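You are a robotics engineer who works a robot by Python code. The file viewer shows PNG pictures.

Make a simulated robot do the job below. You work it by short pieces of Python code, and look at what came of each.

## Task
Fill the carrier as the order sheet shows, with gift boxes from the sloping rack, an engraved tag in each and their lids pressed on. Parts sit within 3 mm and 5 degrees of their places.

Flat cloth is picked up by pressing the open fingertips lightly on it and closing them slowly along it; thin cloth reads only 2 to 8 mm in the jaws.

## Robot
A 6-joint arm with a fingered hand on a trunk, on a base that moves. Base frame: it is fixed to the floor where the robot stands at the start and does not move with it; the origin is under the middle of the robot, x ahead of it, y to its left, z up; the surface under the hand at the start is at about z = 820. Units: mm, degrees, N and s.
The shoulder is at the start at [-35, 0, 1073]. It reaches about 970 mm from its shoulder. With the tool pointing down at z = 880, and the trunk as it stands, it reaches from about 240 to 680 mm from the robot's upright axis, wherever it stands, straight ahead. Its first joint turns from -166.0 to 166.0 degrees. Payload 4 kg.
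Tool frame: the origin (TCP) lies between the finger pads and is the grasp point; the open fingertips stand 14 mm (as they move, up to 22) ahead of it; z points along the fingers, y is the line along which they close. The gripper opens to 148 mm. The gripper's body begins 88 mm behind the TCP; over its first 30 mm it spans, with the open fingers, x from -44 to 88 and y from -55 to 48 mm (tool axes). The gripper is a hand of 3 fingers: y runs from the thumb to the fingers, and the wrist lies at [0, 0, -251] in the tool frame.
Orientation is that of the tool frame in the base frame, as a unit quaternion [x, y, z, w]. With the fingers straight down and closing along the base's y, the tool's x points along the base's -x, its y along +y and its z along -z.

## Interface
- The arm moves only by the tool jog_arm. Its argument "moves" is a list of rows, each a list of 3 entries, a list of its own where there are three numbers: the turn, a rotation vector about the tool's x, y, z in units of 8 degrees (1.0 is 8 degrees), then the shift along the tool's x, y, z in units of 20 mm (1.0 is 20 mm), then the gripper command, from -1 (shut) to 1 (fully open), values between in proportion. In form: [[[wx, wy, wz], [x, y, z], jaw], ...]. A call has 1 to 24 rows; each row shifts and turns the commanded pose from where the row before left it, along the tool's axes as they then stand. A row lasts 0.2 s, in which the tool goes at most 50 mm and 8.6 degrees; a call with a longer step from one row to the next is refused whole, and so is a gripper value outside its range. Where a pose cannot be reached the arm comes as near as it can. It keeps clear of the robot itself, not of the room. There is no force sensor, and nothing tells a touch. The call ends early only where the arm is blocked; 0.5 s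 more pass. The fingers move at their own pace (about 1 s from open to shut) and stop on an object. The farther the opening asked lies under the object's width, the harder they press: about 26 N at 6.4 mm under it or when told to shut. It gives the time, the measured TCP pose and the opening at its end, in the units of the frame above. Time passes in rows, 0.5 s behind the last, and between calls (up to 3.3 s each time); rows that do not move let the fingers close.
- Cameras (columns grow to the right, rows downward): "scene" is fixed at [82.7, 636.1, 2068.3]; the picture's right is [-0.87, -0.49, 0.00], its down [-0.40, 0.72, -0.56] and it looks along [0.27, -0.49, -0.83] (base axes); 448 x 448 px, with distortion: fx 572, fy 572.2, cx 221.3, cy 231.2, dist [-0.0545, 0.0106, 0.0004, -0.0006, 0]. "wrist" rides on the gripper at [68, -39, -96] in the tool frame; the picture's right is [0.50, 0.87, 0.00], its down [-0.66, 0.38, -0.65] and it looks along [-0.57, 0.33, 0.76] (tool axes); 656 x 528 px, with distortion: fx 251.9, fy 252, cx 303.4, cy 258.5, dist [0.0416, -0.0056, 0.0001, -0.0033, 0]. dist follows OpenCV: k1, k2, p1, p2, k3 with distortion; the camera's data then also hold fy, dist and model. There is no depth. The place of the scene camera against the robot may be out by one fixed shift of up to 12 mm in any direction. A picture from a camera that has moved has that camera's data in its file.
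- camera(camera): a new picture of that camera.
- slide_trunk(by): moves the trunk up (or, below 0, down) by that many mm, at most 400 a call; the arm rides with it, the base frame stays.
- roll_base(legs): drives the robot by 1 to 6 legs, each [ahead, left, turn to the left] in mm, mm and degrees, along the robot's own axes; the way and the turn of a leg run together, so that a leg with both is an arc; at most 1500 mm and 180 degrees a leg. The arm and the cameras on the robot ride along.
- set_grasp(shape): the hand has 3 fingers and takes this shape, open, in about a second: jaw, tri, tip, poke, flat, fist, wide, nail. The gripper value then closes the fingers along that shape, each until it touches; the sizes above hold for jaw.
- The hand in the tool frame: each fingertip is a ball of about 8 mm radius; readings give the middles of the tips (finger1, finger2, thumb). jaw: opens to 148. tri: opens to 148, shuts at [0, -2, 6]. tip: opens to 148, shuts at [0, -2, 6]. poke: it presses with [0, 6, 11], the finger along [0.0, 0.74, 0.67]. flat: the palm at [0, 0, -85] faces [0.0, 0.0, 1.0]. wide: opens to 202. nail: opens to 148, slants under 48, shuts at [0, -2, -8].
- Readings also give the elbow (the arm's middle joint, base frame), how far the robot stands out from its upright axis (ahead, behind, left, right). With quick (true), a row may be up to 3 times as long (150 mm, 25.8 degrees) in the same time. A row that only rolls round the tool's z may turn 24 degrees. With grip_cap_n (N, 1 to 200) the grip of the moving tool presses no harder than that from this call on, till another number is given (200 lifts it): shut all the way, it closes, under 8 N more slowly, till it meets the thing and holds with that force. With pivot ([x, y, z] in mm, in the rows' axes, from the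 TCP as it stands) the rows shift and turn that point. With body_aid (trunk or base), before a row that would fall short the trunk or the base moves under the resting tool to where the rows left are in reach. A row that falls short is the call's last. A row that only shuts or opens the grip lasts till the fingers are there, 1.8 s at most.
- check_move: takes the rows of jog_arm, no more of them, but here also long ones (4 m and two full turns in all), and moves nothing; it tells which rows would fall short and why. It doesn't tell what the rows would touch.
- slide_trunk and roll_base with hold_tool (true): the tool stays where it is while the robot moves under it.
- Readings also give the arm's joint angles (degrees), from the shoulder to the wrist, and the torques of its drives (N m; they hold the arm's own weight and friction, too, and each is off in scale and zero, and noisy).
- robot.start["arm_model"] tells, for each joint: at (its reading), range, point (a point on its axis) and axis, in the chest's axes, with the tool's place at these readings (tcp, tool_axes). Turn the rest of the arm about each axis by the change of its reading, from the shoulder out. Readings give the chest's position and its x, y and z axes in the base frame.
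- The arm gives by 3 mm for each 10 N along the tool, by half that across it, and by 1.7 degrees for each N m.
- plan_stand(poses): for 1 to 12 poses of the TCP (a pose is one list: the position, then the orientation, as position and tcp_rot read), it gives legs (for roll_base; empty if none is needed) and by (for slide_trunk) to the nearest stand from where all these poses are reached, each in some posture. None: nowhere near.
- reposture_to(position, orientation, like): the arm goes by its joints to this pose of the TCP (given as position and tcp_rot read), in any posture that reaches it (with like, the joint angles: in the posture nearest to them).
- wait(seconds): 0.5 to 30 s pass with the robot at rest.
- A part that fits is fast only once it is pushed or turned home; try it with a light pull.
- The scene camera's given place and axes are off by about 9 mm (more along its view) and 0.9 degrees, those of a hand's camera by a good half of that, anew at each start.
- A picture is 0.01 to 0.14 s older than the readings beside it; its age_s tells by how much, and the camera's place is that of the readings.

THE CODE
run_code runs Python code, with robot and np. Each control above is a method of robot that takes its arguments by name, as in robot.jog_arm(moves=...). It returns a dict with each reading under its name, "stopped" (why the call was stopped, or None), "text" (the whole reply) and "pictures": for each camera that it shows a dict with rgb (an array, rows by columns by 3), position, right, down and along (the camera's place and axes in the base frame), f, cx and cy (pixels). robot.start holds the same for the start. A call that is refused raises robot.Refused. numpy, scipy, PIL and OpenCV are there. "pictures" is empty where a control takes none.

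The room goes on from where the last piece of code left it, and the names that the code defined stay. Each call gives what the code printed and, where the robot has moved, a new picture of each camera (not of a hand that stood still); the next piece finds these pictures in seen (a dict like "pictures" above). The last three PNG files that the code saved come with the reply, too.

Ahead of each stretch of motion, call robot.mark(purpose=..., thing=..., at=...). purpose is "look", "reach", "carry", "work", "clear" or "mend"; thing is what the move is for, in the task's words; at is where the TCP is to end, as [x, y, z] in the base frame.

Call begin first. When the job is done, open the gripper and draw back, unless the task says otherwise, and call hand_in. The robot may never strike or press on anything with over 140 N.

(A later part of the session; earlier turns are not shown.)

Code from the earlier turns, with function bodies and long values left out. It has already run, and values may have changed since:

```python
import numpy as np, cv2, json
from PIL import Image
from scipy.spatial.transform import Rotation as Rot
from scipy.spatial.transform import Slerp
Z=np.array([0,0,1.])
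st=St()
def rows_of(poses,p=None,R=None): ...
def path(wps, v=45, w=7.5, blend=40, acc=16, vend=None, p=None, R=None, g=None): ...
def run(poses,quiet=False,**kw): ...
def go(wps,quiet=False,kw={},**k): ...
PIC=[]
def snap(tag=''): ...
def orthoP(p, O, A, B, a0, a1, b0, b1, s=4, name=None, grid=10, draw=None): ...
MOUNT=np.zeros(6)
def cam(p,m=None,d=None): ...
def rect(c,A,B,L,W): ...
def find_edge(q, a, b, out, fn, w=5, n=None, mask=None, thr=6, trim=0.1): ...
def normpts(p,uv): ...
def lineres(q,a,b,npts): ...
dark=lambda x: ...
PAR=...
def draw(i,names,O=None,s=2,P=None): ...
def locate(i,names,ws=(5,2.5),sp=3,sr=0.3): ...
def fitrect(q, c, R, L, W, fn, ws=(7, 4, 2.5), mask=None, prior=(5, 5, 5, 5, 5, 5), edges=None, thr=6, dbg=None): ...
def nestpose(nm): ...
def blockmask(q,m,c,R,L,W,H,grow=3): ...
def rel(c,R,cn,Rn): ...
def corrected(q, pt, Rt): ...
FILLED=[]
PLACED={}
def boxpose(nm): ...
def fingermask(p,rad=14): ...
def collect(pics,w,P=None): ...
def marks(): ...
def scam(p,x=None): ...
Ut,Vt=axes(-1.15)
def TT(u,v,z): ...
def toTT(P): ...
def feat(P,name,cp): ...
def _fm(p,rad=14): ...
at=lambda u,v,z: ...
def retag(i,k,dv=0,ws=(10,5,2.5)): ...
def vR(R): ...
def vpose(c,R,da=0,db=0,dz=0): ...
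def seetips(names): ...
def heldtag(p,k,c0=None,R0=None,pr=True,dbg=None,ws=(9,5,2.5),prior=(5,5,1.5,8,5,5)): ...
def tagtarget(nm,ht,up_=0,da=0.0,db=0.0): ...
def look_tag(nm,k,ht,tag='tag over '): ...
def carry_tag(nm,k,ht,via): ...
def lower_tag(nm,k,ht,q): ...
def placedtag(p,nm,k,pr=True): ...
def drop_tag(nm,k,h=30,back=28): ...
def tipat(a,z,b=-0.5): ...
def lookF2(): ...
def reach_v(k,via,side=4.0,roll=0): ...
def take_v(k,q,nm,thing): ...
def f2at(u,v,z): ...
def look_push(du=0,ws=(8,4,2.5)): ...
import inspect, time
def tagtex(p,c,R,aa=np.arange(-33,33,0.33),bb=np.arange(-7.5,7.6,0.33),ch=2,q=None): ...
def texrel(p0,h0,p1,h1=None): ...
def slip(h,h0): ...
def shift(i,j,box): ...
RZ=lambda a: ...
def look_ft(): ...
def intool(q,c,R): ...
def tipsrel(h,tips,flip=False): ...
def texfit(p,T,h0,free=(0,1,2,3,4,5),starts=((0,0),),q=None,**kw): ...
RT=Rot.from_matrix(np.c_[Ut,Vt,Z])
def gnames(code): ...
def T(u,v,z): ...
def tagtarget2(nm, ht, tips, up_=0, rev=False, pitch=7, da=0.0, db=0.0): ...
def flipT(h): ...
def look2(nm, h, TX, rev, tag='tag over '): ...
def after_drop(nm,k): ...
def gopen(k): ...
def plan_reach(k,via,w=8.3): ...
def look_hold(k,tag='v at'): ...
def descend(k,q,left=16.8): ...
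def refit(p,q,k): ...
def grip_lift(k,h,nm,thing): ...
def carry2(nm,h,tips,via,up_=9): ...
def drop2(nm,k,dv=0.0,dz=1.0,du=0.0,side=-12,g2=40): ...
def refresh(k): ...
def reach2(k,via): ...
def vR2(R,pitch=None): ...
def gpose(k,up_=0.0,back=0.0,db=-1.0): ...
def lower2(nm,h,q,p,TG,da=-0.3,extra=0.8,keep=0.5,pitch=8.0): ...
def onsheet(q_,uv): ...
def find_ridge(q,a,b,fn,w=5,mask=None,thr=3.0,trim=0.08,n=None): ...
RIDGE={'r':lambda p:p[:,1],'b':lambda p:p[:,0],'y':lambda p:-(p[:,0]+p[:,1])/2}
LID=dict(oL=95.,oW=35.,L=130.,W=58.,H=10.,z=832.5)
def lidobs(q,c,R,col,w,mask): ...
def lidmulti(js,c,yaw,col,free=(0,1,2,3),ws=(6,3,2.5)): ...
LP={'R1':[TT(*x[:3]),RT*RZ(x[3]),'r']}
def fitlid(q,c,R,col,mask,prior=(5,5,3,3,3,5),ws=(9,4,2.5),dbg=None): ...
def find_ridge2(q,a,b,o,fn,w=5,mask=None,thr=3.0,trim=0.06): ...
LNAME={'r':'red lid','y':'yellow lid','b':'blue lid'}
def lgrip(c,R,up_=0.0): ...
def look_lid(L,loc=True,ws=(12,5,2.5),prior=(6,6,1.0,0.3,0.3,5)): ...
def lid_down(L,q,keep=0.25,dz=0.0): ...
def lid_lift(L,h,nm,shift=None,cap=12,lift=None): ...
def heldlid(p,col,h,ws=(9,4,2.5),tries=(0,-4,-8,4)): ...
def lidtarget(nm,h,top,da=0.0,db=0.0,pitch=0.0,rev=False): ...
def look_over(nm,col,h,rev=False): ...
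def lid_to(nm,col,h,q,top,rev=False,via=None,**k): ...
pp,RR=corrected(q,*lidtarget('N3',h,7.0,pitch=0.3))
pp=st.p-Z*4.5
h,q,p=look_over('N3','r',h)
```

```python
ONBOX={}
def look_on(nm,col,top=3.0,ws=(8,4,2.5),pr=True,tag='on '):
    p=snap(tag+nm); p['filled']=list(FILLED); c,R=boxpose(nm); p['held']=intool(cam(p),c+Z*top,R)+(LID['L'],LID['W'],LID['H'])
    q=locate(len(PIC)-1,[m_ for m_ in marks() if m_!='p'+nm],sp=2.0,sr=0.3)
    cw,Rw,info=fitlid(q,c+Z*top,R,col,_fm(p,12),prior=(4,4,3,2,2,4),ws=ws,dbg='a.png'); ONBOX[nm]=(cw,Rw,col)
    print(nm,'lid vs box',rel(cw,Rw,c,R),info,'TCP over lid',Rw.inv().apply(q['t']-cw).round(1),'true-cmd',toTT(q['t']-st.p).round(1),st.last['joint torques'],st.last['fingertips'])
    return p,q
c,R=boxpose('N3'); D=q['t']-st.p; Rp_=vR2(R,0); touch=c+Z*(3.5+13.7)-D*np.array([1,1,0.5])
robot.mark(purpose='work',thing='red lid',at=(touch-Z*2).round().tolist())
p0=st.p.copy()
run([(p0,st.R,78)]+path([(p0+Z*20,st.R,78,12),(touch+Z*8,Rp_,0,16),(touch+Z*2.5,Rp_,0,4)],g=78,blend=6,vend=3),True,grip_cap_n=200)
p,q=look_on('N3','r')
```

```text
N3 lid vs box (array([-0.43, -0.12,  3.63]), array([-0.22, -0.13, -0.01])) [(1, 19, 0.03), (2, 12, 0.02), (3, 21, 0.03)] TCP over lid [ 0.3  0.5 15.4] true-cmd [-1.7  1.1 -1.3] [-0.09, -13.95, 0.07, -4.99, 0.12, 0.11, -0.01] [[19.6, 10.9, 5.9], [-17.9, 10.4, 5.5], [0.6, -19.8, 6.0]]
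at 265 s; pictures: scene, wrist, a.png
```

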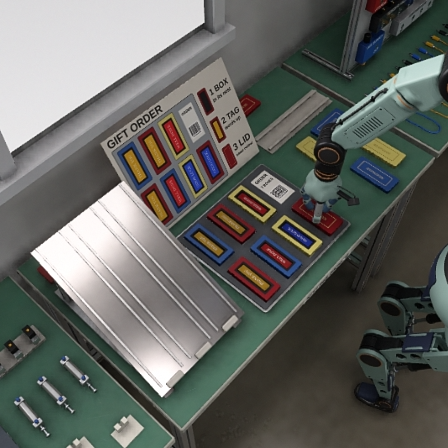

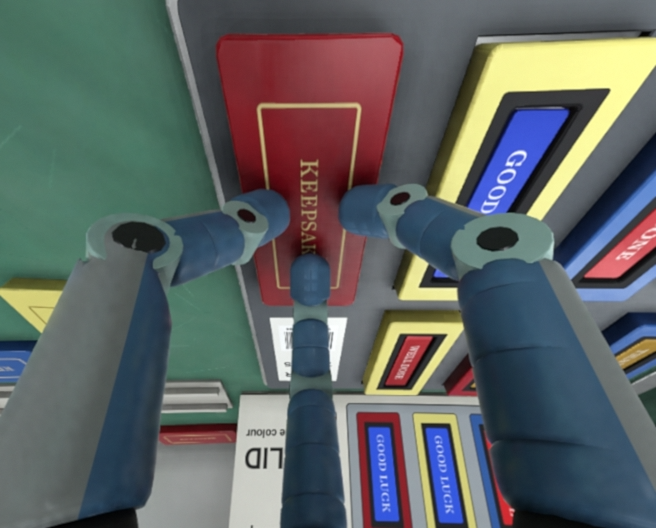

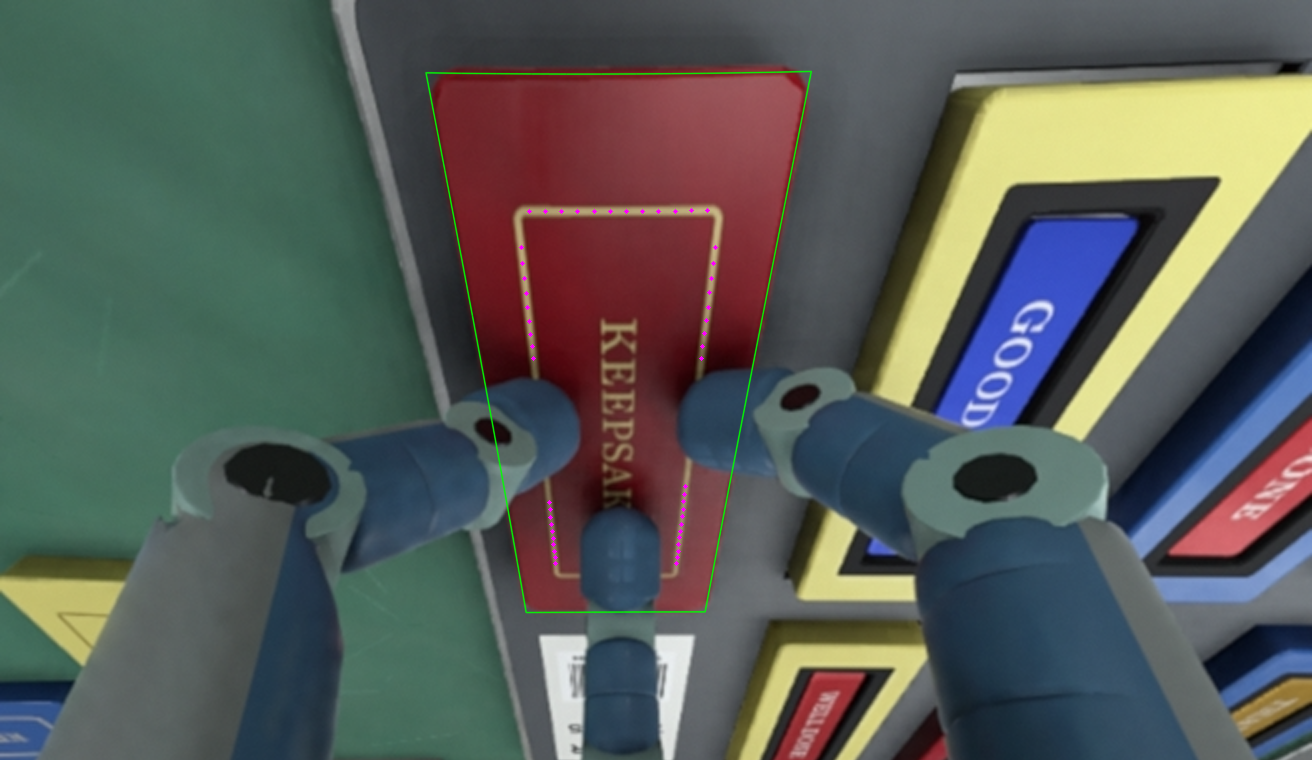

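```python
p0=st.p.copy(); TQ0=np.array(st.last['joint torques'])
run([(p0-Z*z_,st.R,26) for z_ in (1.5,3.5,6,8.8,8.8)],True)
p,q=look_on('N3','r'); print((np.array(st.last['joint torques'])-TQ0).round(2))
```

```text
N3 lid vs box (array([-0.08, -0.03,  2.18]), array([-0.02, -0.2 , -0.06])) [(1, 20, 0.03), (2, 12, 0.01), (3, 20, 0.02)] TCP over lid [-0.   0.6 12.9] true-cmd [-1.6  1.2  3.5] [-0.05, -8.42, 0.06, -2.18, 0.08, -0.11, 0.0] [[17.9, 9.7, 5.0], [-17.3, 9.4, 4.9], [0.6, -19.8, 6.0]]
[ 0.04  5.53 -0.01  2.81 -0.04 -0.22  0.01]
at 267 s; pictures: scene, wrist, a.png
```

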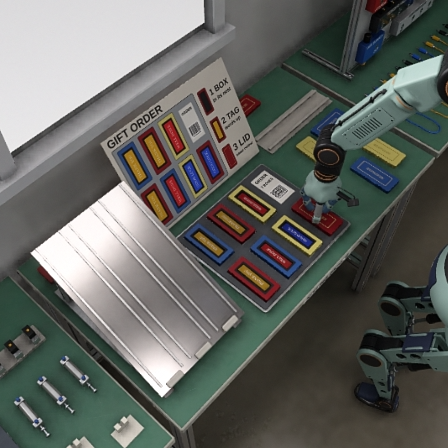

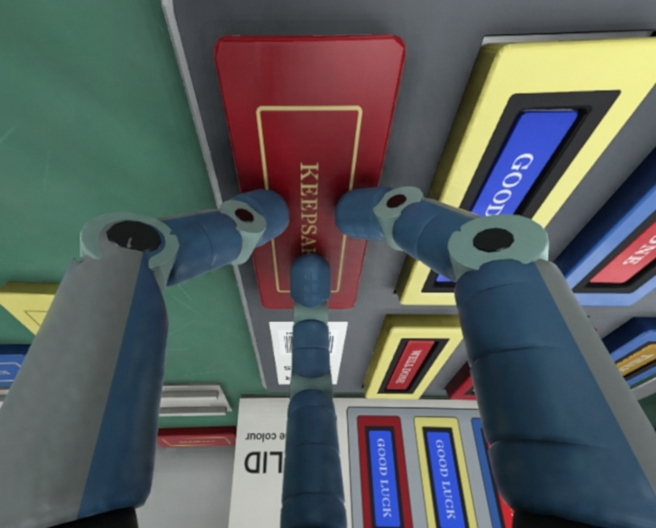

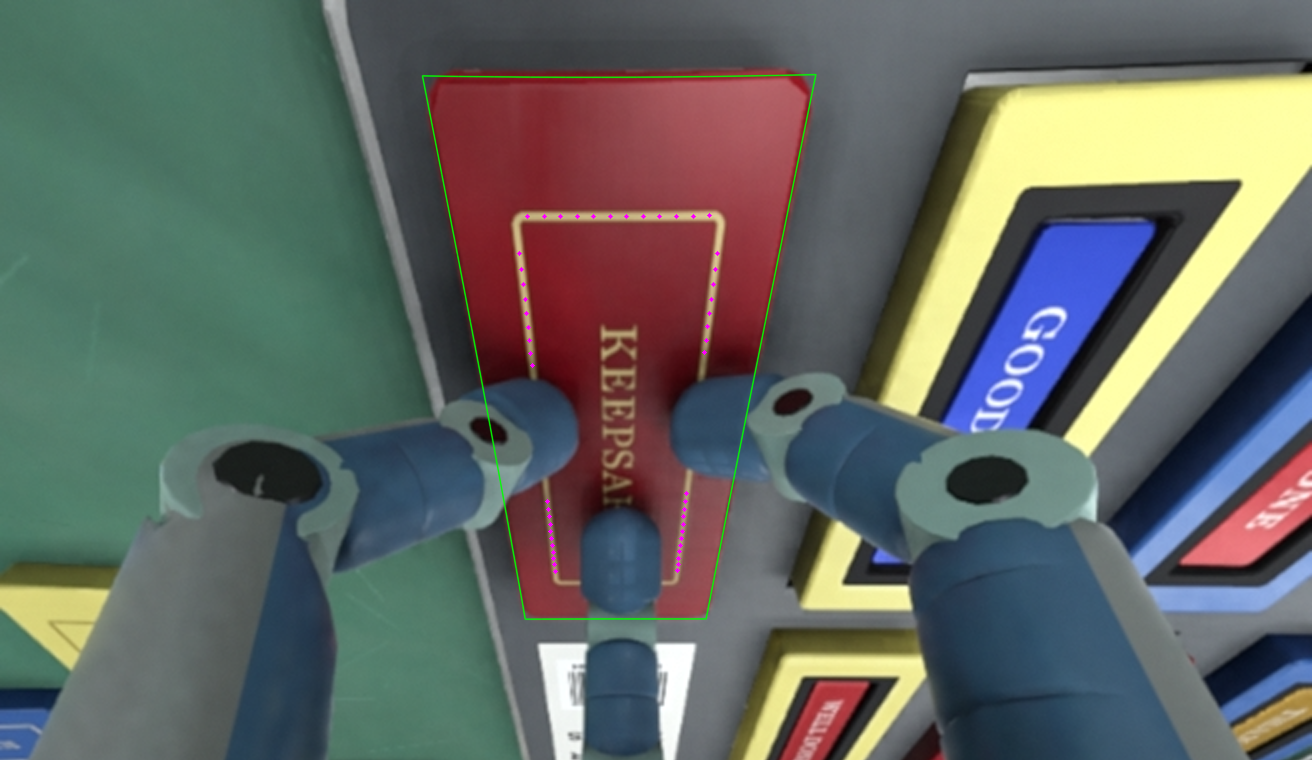

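```python
run([(p0-Z*z_,st.R,26) for z_ in (11.5,14,14)],True)
p,q=look_on('N3','r'); print((np.array(st.last['joint torques'])-TQ0).round(2))
e=p0+Z*26+Ut*22-Vt*14; robot.mark(purpose='clear',thing='red lid',at=e.round().tolist())
go([(p0+Z*4,st.R,26,8),(e,st.R,50,14)],True,blend=3,vend=8)
p,q=look_on('N3','r')
```

```text
N3 lid vs box (array([ 0.02, -0.11,  2.12]), array([ 0.05, -0.16, -0.08])) [(1, 19, 0.02), (2, 12, 0.02), (3, 19, 0.03)] TCP over lid [ 0.1  1.  13. ] true-cmd [-1.4  1.5  8.8] [-0.04, -4.28, -0.02, 0.4, -0.05, -0.36, 0.09] [[17.8, 9.8, 6.2], [-18.4, 10.6, 4.8], [0.6, -19.8, 6.0]]
[ 0.05  9.67 -0.09  5.39 -0.17 -0.47  0.1 ]
N3 lid vs box (array([-0.59, -0.73,  3.32]), array([-0.07,  0.59, -0.04])) [(0, 12, 0.02), (1, 33, 0.06), (2, 12, 0.02), (3, 20, 0.06)] TCP over lid [ 21.2 -13.4  43.1] true-cmd [-2.5  0.5 -0.1] [-0.63, -14.09, -0.03, -4.95, -0.04, 0.02, 0.05] [[28.1, 16.4, 5.7], [-28.4, 17.6, 6.0], [-0.4, -32.8, 6.5]]
at 269 s; pictures: scene, wrist, a.png
```

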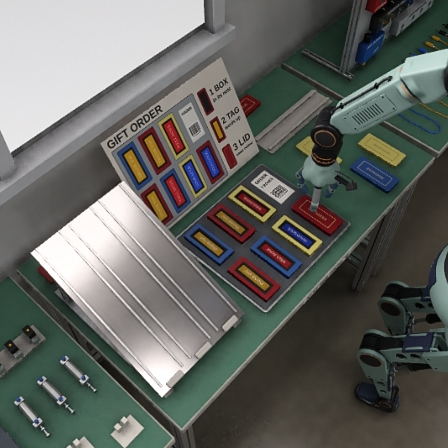

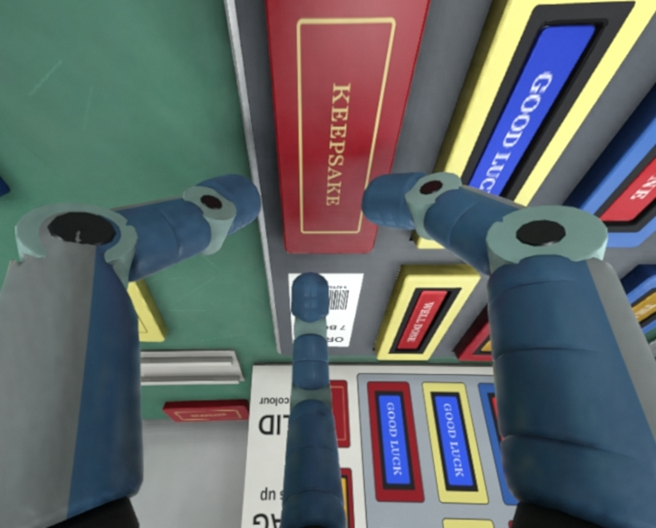

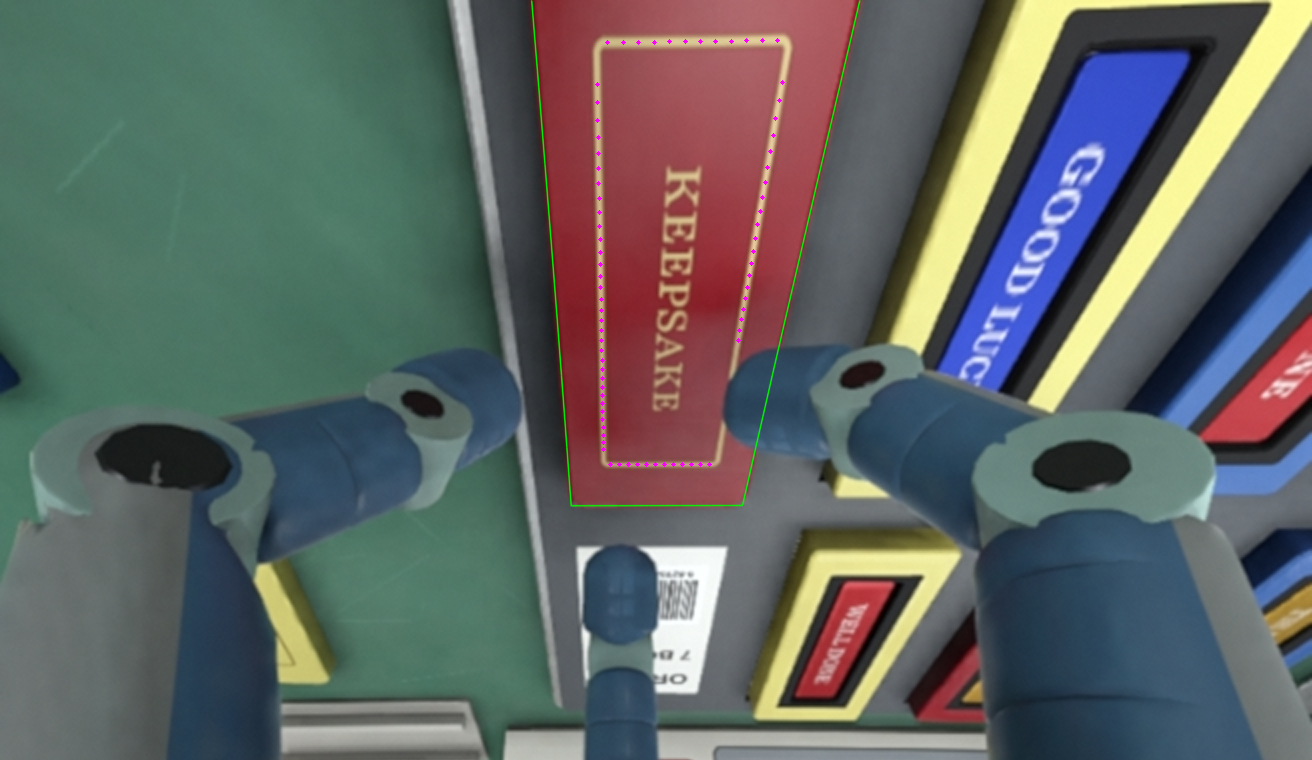

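```python
n=len(PIC); print([(j,PIC[j]['tag']) for j in range(137,n)])
x,info=lidmulti([137,136,135,138,139],TT(331.3,-290.7,832.5),-3.5,'r',free=range(6)); print(x.round(2),info)
c,R=boxpose('N3')
for j in range(n-4,n):
    q_=cam(PIC[j]); print(j,'d',PIC[j]['d'].round(2),'vis-read',toTT(q_['t']-PIC[j]['tp']).round(2))
    for pr_ in ((4,4,3,2,2,4),(4,4,3,0.01,0.01,4)):
        cw,Rw,inf=fitlid(q_,c+Z*3,R,'r',_fm(PIC[j],12),prior=pr_,ws=(5,2.5)); print('   ',rel(cw,Rw,c,R),inf)
    for nm in ('N2','F2'):
        cb,Rb=boxpose(nm); c2,R2,inf=fitrect(q_,cb,Rb,PAR['iL'],PAR['iW'],dark,mask=_fm(PIC[j]),ws=(4,2.5)); print('      ',nm,rel(c2,R2,cb,Rb),inf)
Image.fromarray(draw(n-1,marks())).save('a.png')
```

```text
[(137, 'tag in N3'), (138, 'lid R1'), (139, 'lid R1'), (140, 'lid grip'), (141, 'lid lift'), (142, 'lid over N3'), (143, 'lid over N3'), (144, 'lid over N3'), (145, 'lid over N3'), (146, 'on N3'), (147, 'on N3'), (148, 'on N3'), (149, 'on N3')]
[ 331.39 -290.67  832.55   -3.49   95.2    35.7 ] [(137, 0, 7, 0.04), (137, 1, 16, -0.15), (137, 2, 10, 0.0), (137, 3, 26, 0.24), (136, 0, 10, 0.28), (136, 1, 9, 0.24), (136, 3, 21, 0.12), (135, 0, 10, 0.28), (135, 1, 11, 0.22), (135, 3, 23, 0.11), (138, 0, 10, -0.17), (138, 1, 26, -0.01), (138, 3, 26, -0.05), (139, 0, 10, -0.53), (139, 1, 26, -0.14), (139, 3, 26, -0.28)]
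146 d [-0.61  1.09 -0.77 -0.01 -0.08 -0.14] vis-read [-0.46  1.15 -0.47]
    (array([-0.43, -0.12,  3.63]), array([-0.22, -0.13, -0.01])) [(1, 19, 0.03), (2, 12, 0.02), (3, 21, 0.03)]
    (array([-0.45, -0.13,  3.61]), array([-0.  , -0.  , -0.01])) [(1, 19, 0.04), (2, 12, 0.02), (3, 21, 0.03)]
       N2 (array([-0.  ,  0.05, -0.13]), array([0.01, 0.13, 0.01])) [(1, 10, 0.03), (2, 8, 0.06), (3, 12, 0.04)]
       F2 (array([ 0.69,  1.58, -0.88]), array([ 0.02,  0.03, -0.08])) [(0, 8, 0.06), (1, 24, 0.05), (2, 8, 0.08), (3, 24, 0.03)]
147 d [-0.97  1.   -0.12  0.   -0.16 -0.18] vis-read [-2.5   0.84  0.11]
    (array([-0.08, -0.03,  2.18]), array([-0.03, -0.2 , -0.06])) [(1, 20, 0.03), (2, 12, 0.01), (3, 20, 0.02)]
    (array([-0.11, -0.03,  2.15]), array([-0.  , -0.  , -0.06])) [(1, 20, 0.05), (2, 12, 0.01), (3, 20, 0.04)]
       N2 (array([ 0.02,  0.08, -0.17]), array([-0.03,  0.04, -0.09])) [(1, 10, 0.06), (2, 8, 0.05), (3, 12, 0.03)]
       F2 (array([-0.14,  1.25, -0.47]), array([-0.22,  0.09, -0.04])) [(0, 8, 0.03), (1, 24, 0.04), (2, 7, 0.06), (3, 24, 0.02)]
148 d [-0.97  1.02 -0.07  0.02 -0.08 -0.14] vis-read [-2.48  0.87  0.14]
    (array([ 0.02, -0.11,  2.12]), array([ 0.06, -0.16, -0.08])) [(1, 19, 0.02), (2, 12, 0.02), (3, 19, 0.03)]
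    (array([-0.  , -0.11,  2.09]), array([ 0.  , -0.  , -0.08])) [(1, 19, 0.04), (2, 12, 0.03), (3, 19, 0.03)]
       N2 (array([ 0.03,  0.01, -0.12]), array([ 0.06, -0.03, -0.18])) [(1, 10, 0.06), (2, 8, 0.08), (3, 12, 0.03)]
       F2 (array([ 0.18,  1.32, -0.63]), array([-0.13, -0.05, -0.18])) [(0, 8, 0.03), (1, 24, 0.05), (2, 7, 0.06), (3, 24, 0.04)]
149 d [-2.03  1.75  0.56 -0.2  -0.09 -0.19] vis-read [-3.35  1.49  0.79]
    (array([-0.58, -0.73,  3.32]), array([-0.08,  0.59, -0.04])) [(0, 12, 0.02), (1, 33, 0.06), (2, 12, 0.02), (3, 20, 0.07)]
    (array([-0.61, -0.67,  2.94]), array([ 0.  ,  0.  , -0.12])) [(0, 12, 0.07), (1, 33, 0.17), (2, 12, 0.07), (3, 20, 0.16)]
       N2 (array([ 0.  , -0.09,  0.  ]), array([0.12, 0.32, 0.1 ])) [(1, 16, 0.04), (3, 20, 0.02)]
       F2 (array([-0.13,  0.9 , -0.26]), array([-0.34,  0.18, -0.03])) [(0, 8, 0.03), (1, 24, 0.03), (3, 19, 0.02)]
at 269 s; pictures: a.png
```

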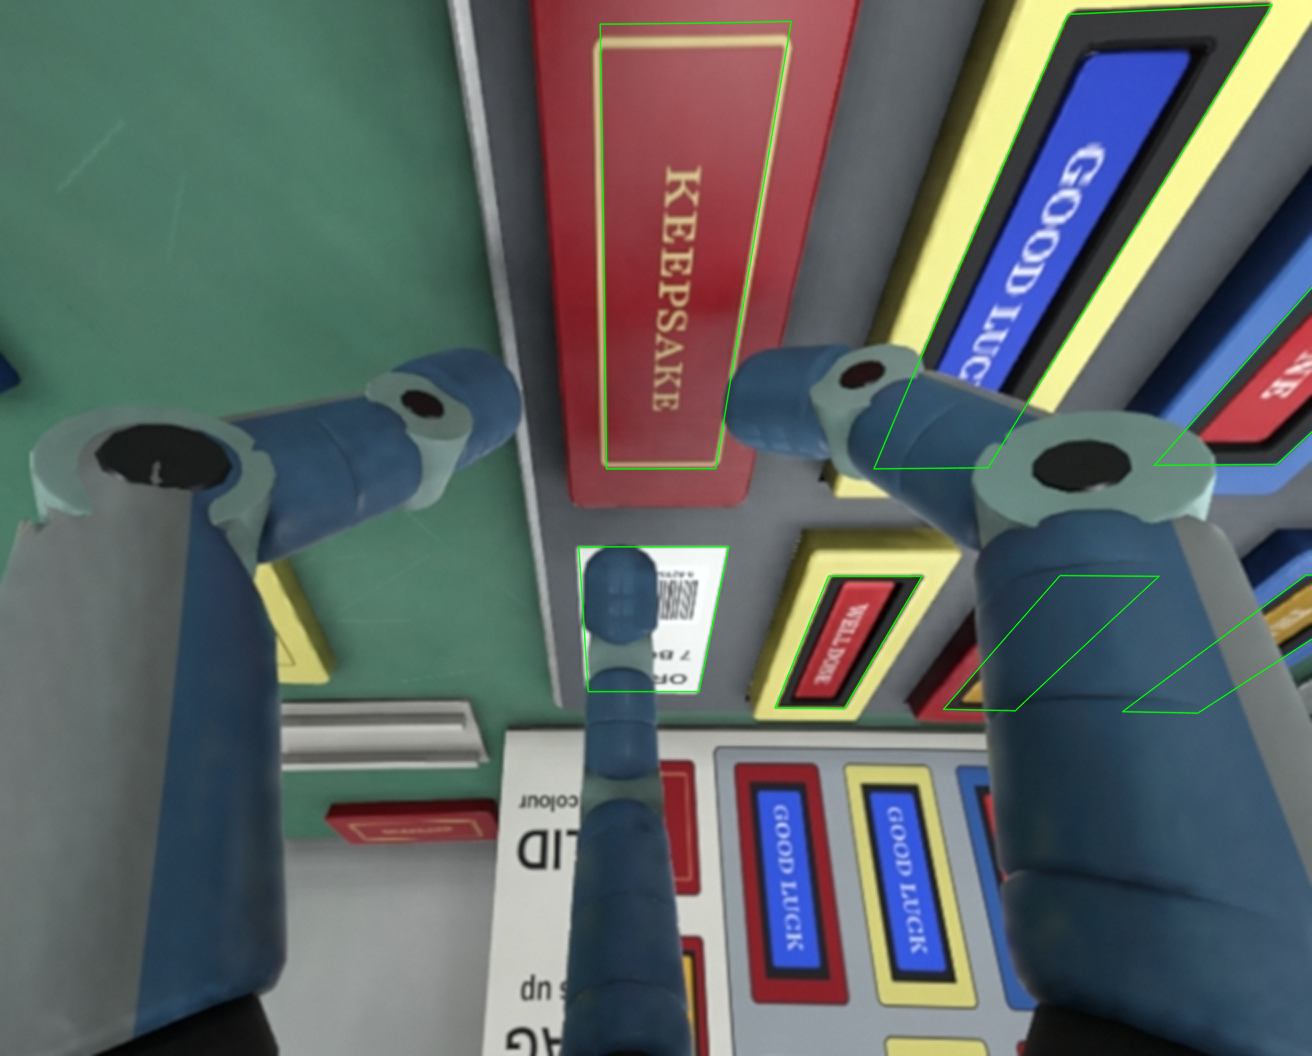

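```python
LIDON={'N3':'r'}
_marks0=marks
def marks(): return [m_ for m_ in _marks0() if m_[1:] not in LIDON]
LID.update(oL=95.2,oW=35.7,z=832.5)
for j in (140,141): PIC[j]['filled']=list(FILLED); locate(j,marks(),sp=1,sr=0.15)
ims=[orthoP(cam(PIC[j]),Z*832.5,Ut,Vt,230,570,-570,-320,2.6,None,grid=20) for j in (138,141)]
ims.append(orthoP(scam(seen['scene']),Z*832.5,Ut,Vt,230,570,-570,-320,2.6,None,grid=20))
Image.fromarray(np.hstack(ims)).save('a.png')
```

```text
at 269 s; pictures: a.png
```

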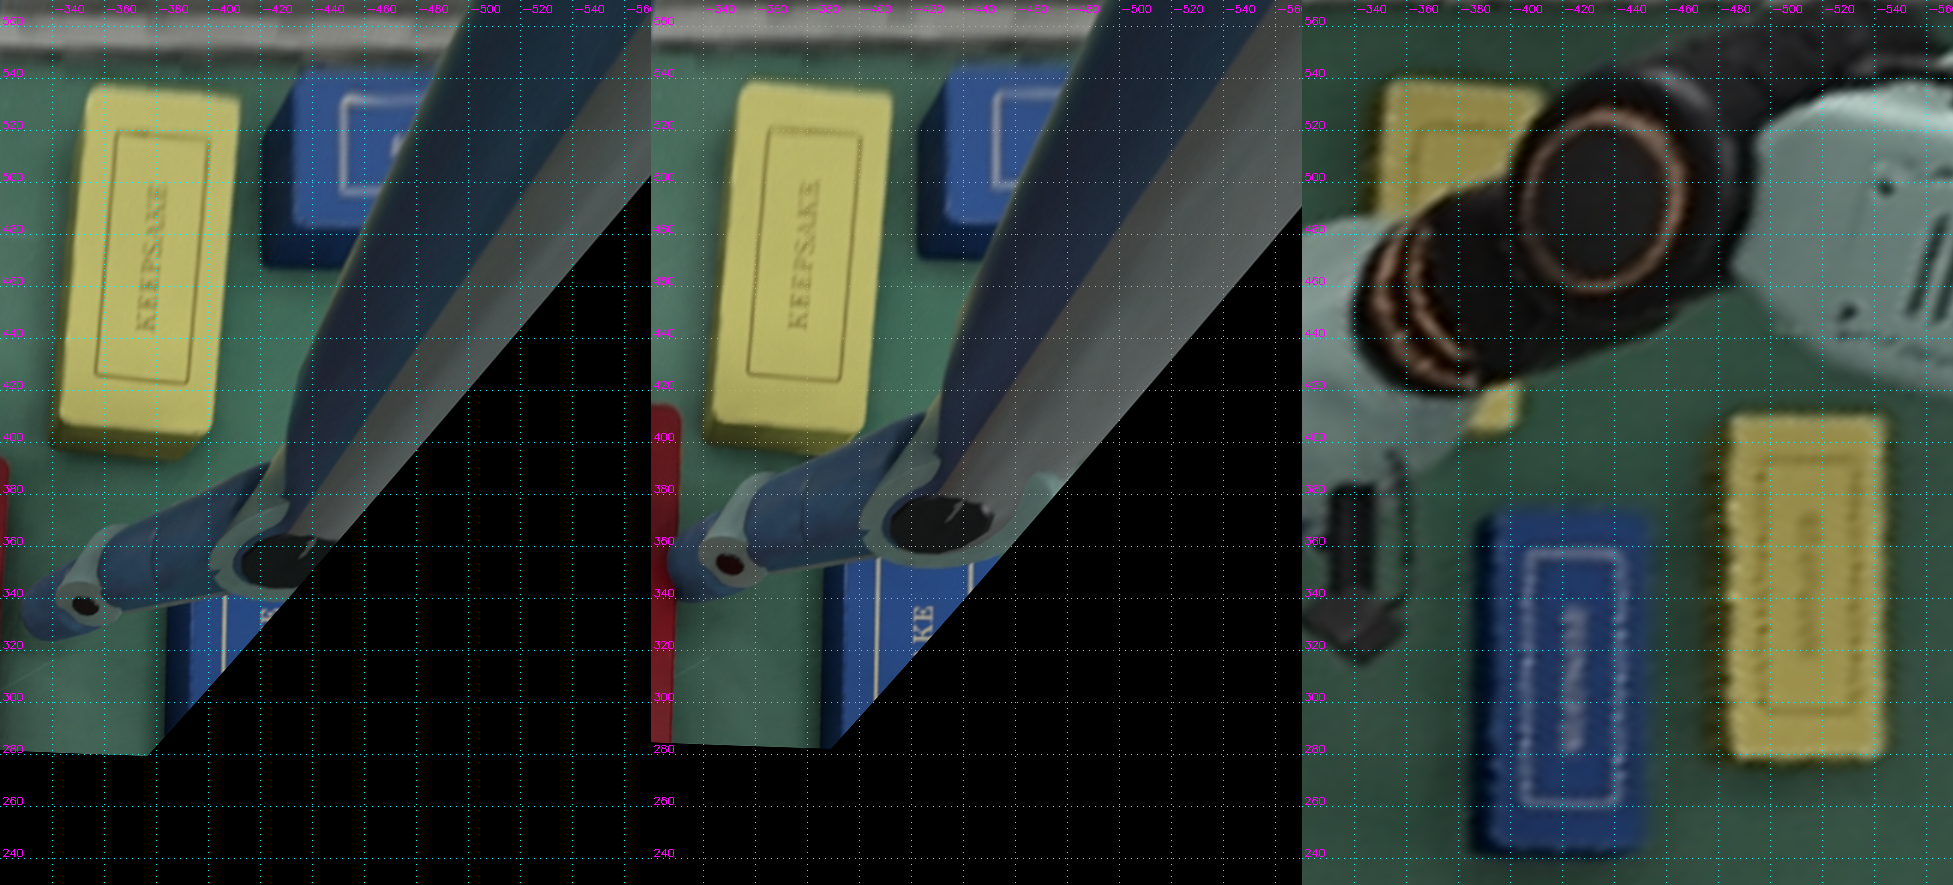

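```python
x,info=lidmulti([138,139,141],TT(471,-378.5,832.5),-5.1,'y',free=(0,1,3)); print(x.round(1),info)
LP['Y1']=[TT(*x[:3]),RT*RZ(x[3]),'y']
LP['Y2']=[TT(345,-514,832.5),RT*RZ(0),'y']; LP['B1']=[TT(309,-424,832.5),RT*RZ(-1),'b']; LP['B2']=[TT(516,-498,832.5),RT*RZ(-90),'b']
def lgrip(c,R,up_=0.0): return c+R.apply([29.0,0,2.2+up_]),vR2(R,0)
def reach_lid(L,via=(),g=81):
    pp,RR=lgrip(*LP[L][:2]); ps=path([(a,b,g) for a,b in via]+[(pp+Z*46,RR,g),(pp+Z*19,RR,g,14)],v=42,w=8.2,blend=30,vend=3)
    t_=robot.check_move(moves=rows_of(ps[:24]))['text']; assert t_.startswith('every row'),t_
    robot.mark(purpose='reach',thing=LNAME[LP[L][2]],at=pp.round().tolist()); run(ps,True)
    return look_lid(L)
p,q,h=reach_lid('Y1')
```

```text
[ 471.9 -378.6  832.5   -5.    95.2   35.7] [(138, 0, 10, 0.67), (138, 1, 26, 0.32), (138, 2, 10, -0.34), (138, 3, 26, -0.15), (139, 0, 10, 0.24), (139, 1, 26, -0.07), (139, 2, 10, 0.23), (139, 3, 26, 0.04), (141, 0, 10, -0.16), (141, 1, 26, -0.1), (141, 2, 9, 0.32), (141, 3, 26, 0.19)]
Y1 [ 473.5 -378.6  832.1] [-0.   -0.   -5.05] [(0, 12, 0.01), (1, 33, 0.01), (3, 33, 0.02)]
TCP in lid [26.7  -0.47 20.55] tips [[2.3, 41.2, 14.1], [75.4, -0.5, 14.7], [3.1, -41.9, 14.1]] true-cmd [-0.66 -0.34 -1.05]
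at 272 s; pictures: scene, wrist, a.png
```

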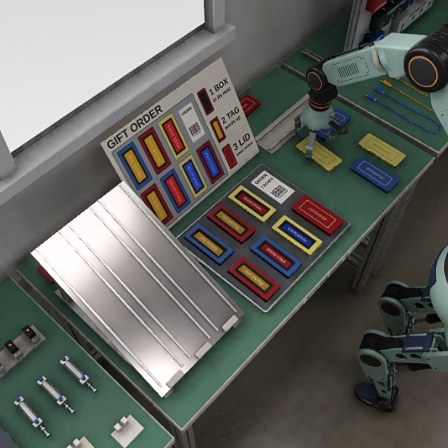

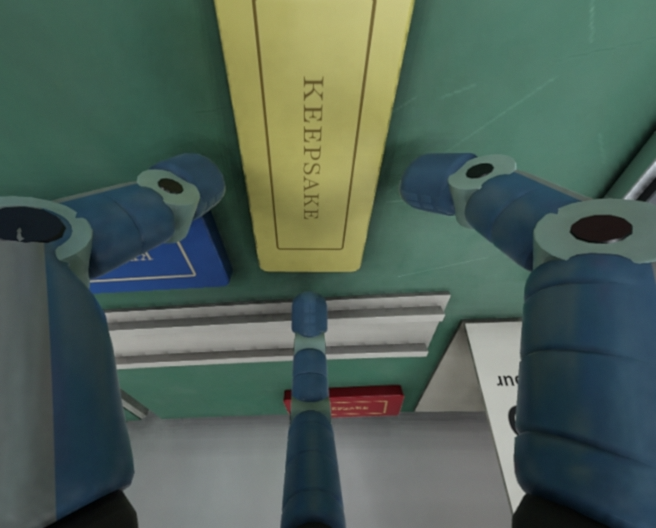

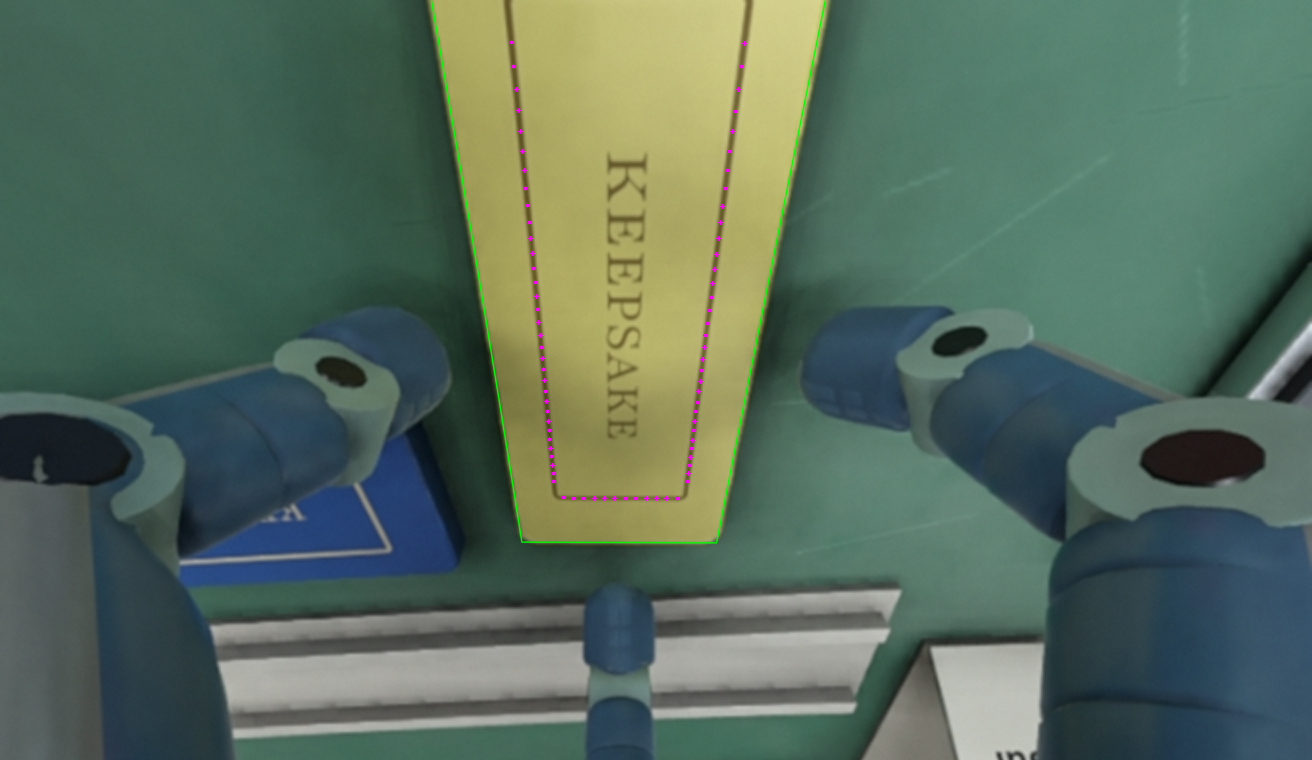

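```python
from scipy.sparse import lil_matrix
t0_=time.time()
use=[j for j in range(98,150) if 'filled' in PIC[j] and 'd' in PIC[j] and PIC[j]['tag'] not in('v at','v low')]
OB=[]
for j in use:
    names=['label']+['p'+n_ for n_ in PLACED if not(n_=='N3' and j>=142)]
    if j<101: names=[m_ for m_ in names if m_!='pN1']
    if j<122: names=[m_ for m_ in names if m_!='pF1' or j in(116,)]
    for o in collect({j:names},2.5):
        uv=o[4]; k_=max(1,len(uv)//10); OB.append((j,o[1],o[2],o[3][::k_]))
LG={'R1':[130,135,136,137,138,139],'A':[146],'B':[147,148],'D':[149]}
cN,RN=boxpose('N3'); LG0={'R1':(TT(331.3,-290.7,832.5),RT*RZ(-3.5)),'A':(cN+Z*3.6-Ut*0.4,RN),'B':(cN+Z*2.15,RN),'D':(cN+Z*3-Ut*0.6-Vt*0.7,RN)}
for g_,js in LG.items():
    for j in js:
        for e_,n_,uv in lidobs(cam(PIC[j]),*LG0[g_],'r',2.5,_fm(PIC[j],14)): OB.append((j,'L'+g_,e_,n_[::max(1,len(uv)//10)]))
BN=list(PLACED); GN=list(LG); PL0={k:np.array(v,float) for k,v in PLACED.items()}; M0=MOUNT.copy(); PAR0=dict(PAR)
nb=len(BN)*4; ng=len(GN)*4; sh=['lu','lv','lL','lW','iL','iW']; n0=nb+ng+6+len(sh)+2+1
def model(x):
    E={}
    for i_,nm in enumerate(BN):
        cn,Rn=nestpose(nm); y=x[4*i_:4*i_+4]; a,b,w=PL0[nm]+y[:3]; M=(Rn*RZ(w)).as_matrix()
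        E['p'+nm]=rect(cn+Rn.apply([a,b,y[3]]),M[:,0],M[:,1],PAR0['iL']+x[nb+ng+10],PAR0['iW']+x[nb+ng+11])
    P=dict(PAR0)
    for i_,k in enumerate(sh): P[k]+=x[nb+ng+6+i_]
    E['label']=[(a+Z*x[n0-1],b+Z*x[n0-1],o) for a,b,o in feat(P,'label',np.zeros(3))[0]]
    for i_,g_ in enumerate(GN):
        y=x[nb+4*i_:nb+4*i_+4]; M=(LG0[g_][1]*RZ(y[3])).as_matrix(); E['L'+g_]=rect(LG0[g_][0]+M@y[:3],M[:,0],M[:,1],LID['oL']+x[n0-3],LID['oW']+x[n0-2])
    return E
pri=np.r_[[1,1,0.5,0.15]*len(BN),[3,3,3,2]*len(GN),[1.5]*3,[0.3]*3,[1,1,1,1,0.5,0.5],[1,1],[1],([1.2]*3+[0.2]*3)*len(use)]
def res(x,raw=False):
    E=model(x); m=M0+x[nb+ng:nb+ng+6]; Q={j:cam(PIC[j],m,x[n0+6*i_:n0+6*i_+6]) for i_,j in enumerate(use)}
    r=[lineres(Q[j],E[nm][e_][0],E[nm][e_][1],n_) for j,nm,e_,n_ in OB]
    if raw: return r
    return np.concatenate([np.sign(v)*np.sqrt(np.log1p((v/0.25)**2))*np.sqrt(3/len(v)) for v in r]+[x/pri])
x0=np.r_[np.zeros(n0),np.concatenate([PIC[j]['d'] for j in use])]
Sp=lil_matrix((len(res(x0)),len(x0)),dtype=int); k_=0
for j,nm,e_,n_ in OB:
    i_=use.index(j); Sp[k_:k_+len(n_),:n0]=1; Sp[k_:k_+len(n_),n0+6*i_:n0+6*i_+6]=1; k_+=len(n_)
for i_ in range(len(x0)): Sp[k_+i_,i_]=1
from scipy.optimize._numdiff import approx_derivative, group_columns
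gr=group_columns(Sp); xb=x0.copy()
for it_ in range(8):
    r_=res(xb); J=approx_derivative(res,xb,method='2-point',abs_step=1e-4,sparsity=(Sp,gr)).toarray(); dx=np.linalg.solve(J.T@J+1e-3*np.eye(len(xb)),-J.T@r_); xb=xb+dx*0.7
    print(round(r_@r_,1),end=' ')
    if time.time()-t0_>45: break
print(len(use),len(OB),round(time.time()-t0_))
for i_,nm in enumerate(BN): print(nm,xb[4*i_:4*i_+4].round(2),(PL0[nm]+xb[4*i_:4*i_+3]).round(2))
for i_,g_ in enumerate(GN): print(g_,xb[nb+4*i_:nb+4*i_+4].round(2),'top',round(LG0[g_][0][2]+xb[nb+4*i_+2]-cN[2],2))
print('mount',xb[nb+ng:nb+ng+6].round(2),dict(zip(sh+['oL','oW','lz'],xb[nb+ng+6:n0].round(2))))
print('median res',np.median([np.median(abs(v)) for v in res(xb,True)]).round(3),np.median([np.median(abs(v)) for v in res(x0,True)]).round(3))
```

```text
1180.1 396.9 315.5 301.5 298.2 297.3 297.0 296.9 32 396 16
F2 [ 0.31  0.82  0.16 -0.08] [ 1.01 -0.08  0.21]
F1 [ 0.45  0.54 -0.2  -0.06] [ 0.63 -0.68 -0.61]
F0 [0.54 0.38 0.06 0.09] [-0.21 -0.59  0.1 ]
N3 [ 0.66 -0.72  0.11 -0.05] [ 0.41 -1.43 -0.07]
N2 [ 0.3  -0.66  0.14 -0.11] [ 0.54 -1.44  0.24]
N1 [ 0.17 -0.4   0.14 -0.01] [ 0.05 -1.86  0.01]
N0 [-0.21 -0.29  0.2   0.17] [-1.27 -1.71 -0.05]
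R1 [ 0.8  -0.86  0.71  0.04] top -13.34
A [ 0.3  -1.18  0.38  0.24] top 3.98
B [ 0.31 -1.16  0.38  0.19] top 2.53
D [ 0.97 -0.53 -0.1   0.22] top 2.9
mount [ 0.59 -0.49  0.04 -0.   -0.09 -0.1 ] {'lu': np.float64(-0.25), 'lv': np.float64(-0.76), 'lL': np.float64(0.39), 'lW': np.float64(0.01), 'iL': np.float64(0.2), 'iW': np.float64(0.16), 'oL': np.float64(-0.33), 'oW': np.float64(-0.07), 'lz': np.float64(1.35)}
median res 0.071 0.181
at 272 s; pictures: none, as the robot has not moved
```

```python
for i_,nm in enumerate(BN): PLACED[nm]=tuple((PL0[nm]+xb[4*i_:4*i_+3]).tolist())
MOUNT=M0+xb[nb+ng:nb+ng+6]
for i_,k in enumerate(sh): PAR[k]=PAR0[k]+xb[nb+ng+6+i_]
LID['oL']+=xb[n0-3]; LID['oW']+=xb[n0-2]; PAR['cz']=PAR0['cz']+xb[n0-1]; PAR['cdep']=PAR0['cdep']+xb[n0-1]; zc=PAR['cz']; LID['z']=833.1
for i_,j in enumerate(use): PIC[j]['d']=xb[n0+6*i_:n0+6*i_+6]
y=xb[nb+8:nb+12]; ONBOX={'N3':(LG0['B'][0]+(LG0['B'][1]*RZ(y[3])).apply(y[:3]),LG0['B'][1]*RZ(y[3]),'r')}
_feat3=feat
def feat(P,name,cp):
    if name[0]=='L':
        c,R,col=ONBOX[name[1:]]; M=R.as_matrix(); return rect(c,M[:,0],M[:,1],LID['oL'],LID['oW']),RIDGE[col]
    return _feat3(P,name,cp)
def collect(pics,w,P=None):
    P=P or PAR; O=[]
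    for i,names in pics.items():
        p=PIC[i]; q=cam(p); m=fingermask(p); m2=m.copy()
        for nm in p.get('filled',[]): blockmask(q,m2,*nestpose(nm),127,55,11)
        for nm in names:
            E,fn=feat(P,nm,q['position'])
            for j,(a,b,o) in enumerate(E):
                if nm[0]=='L': uv=find_ridge2(q,a,b,o,fn,w,m,thr=3)
                else: uv=find_edge(q,a,b,o,fn,w,mask=m if nm[0]=='p' else m2,n=30,trim=0.04)
                if len(uv)>=3: O.append((i,nm,j,normpts(p,uv),uv))
    return O
def marks(skip=None): return [m_ for m_ in _marks0() if m_[1:] not in LIDON and m_[1:]!=skip]+['L'+n_ for n_ in LIDON if n_!=skip]
print(toTT(boxpose('N3')[0]).round(2),rel(*ONBOX['N3'][:2],*boxpose('N3')))
def lgrip(c,R,up_=0.0): return c+R.apply([28.3,0,2.0+up_]),vR2(R,0)
p,q,h=look_lid('Y1')
p,q,h=lid_down('Y1',q)
```

```text
[ 338.44 -189.6   846.55] (array([-0.34, -0.44,  2.53]), array([0.  , 0.  , 0.08]))
Y1 [ 473.  -378.7  832.3] [-0.01 -0.02 -4.95] [(0, 12, 0.01), (1, 33, 0.02), (3, 33, 0.02)]
TCP in lid [27.24 -0.38 20.34] tips [[2.9, 41.4, 13.9], [75.9, -0.5, 14.4], [3.5, -41.8, 13.9]] true-cmd [-0.66 -0.34 -1.05]
[1.0, -18.86, 0.04, -5.28, 0.11, -0.08, -0.02] [[41.9, 24.0, 6.4], [-42.2, 24.3, 5.8], [-0.2, -47.7, 6.6]]
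Y1 [ 473.  -379.6  832.7] [-0.06 -0.03 -4.95] [(0, 12, 0.02), (1, 33, 0.01), (3, 33, 0.02)]
TCP in lid [28.02  0.22  2.25] tips [[3.7, 42.0, -4.2], [76.7, 0.1, -3.7], [4.3, -41.2, -4.2]] true-cmd [-0.73 -0.89 -0.39]
at 273 s; pictures: scene, wrist, a.png
```

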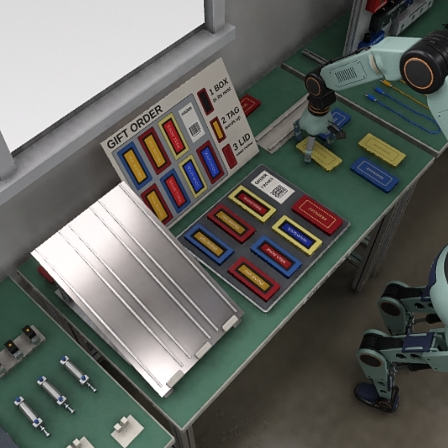

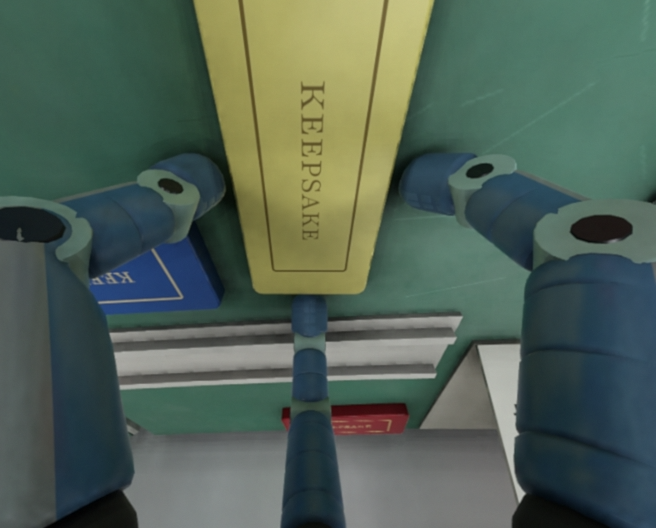

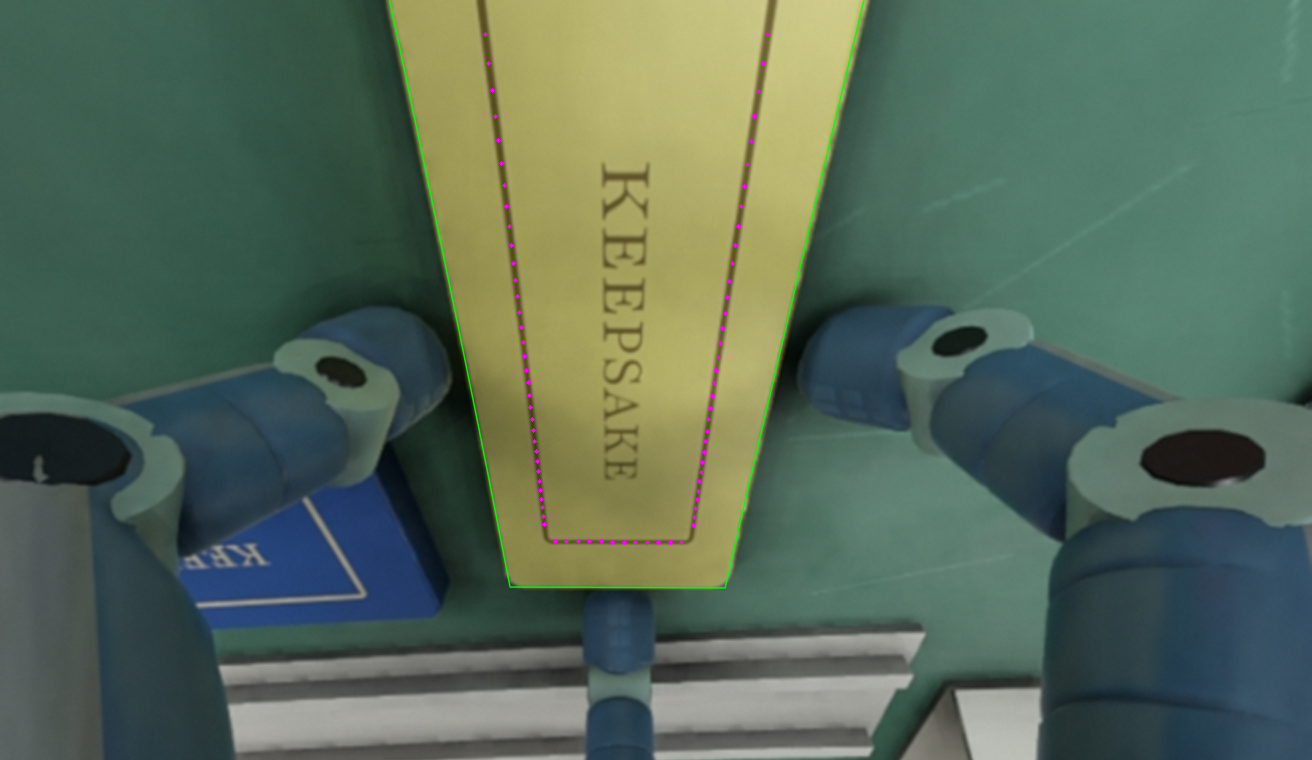

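```python
h,p=lid_lift('Y1',h,'F2',cap=6,lift=(Z*2.5,Z*9,Z*20,Z*32))
```

```text
65.6 [[36.2, 21.1, 6.1], [-35.7, 20.2, 6.0], [0.1, -41.1, 6.0]]
in hand moved [-3.68  1.03 -0.11] [ 0.03 -0.05 -0.33] [(0, 12, 0.01), (1, 32, 0.01), (3, 32, 0.01)] tips [[10.7, 35.6, -3.8], [72.7, -0.8, -3.8], [11.2, -36.3, -3.5]]
in hand moved [-0.7  -0.01  0.09] [-0.32 -0.26  0.35] [(0, 12, 0.01), (1, 32, 0.01), (3, 32, 0.02)] tips [[11.6, 35.6, -3.7], [72.1, -1.0, -4.1], [12.8, -34.9, -3.9]]
at 275 s; pictures: scene, wrist, a.png
```

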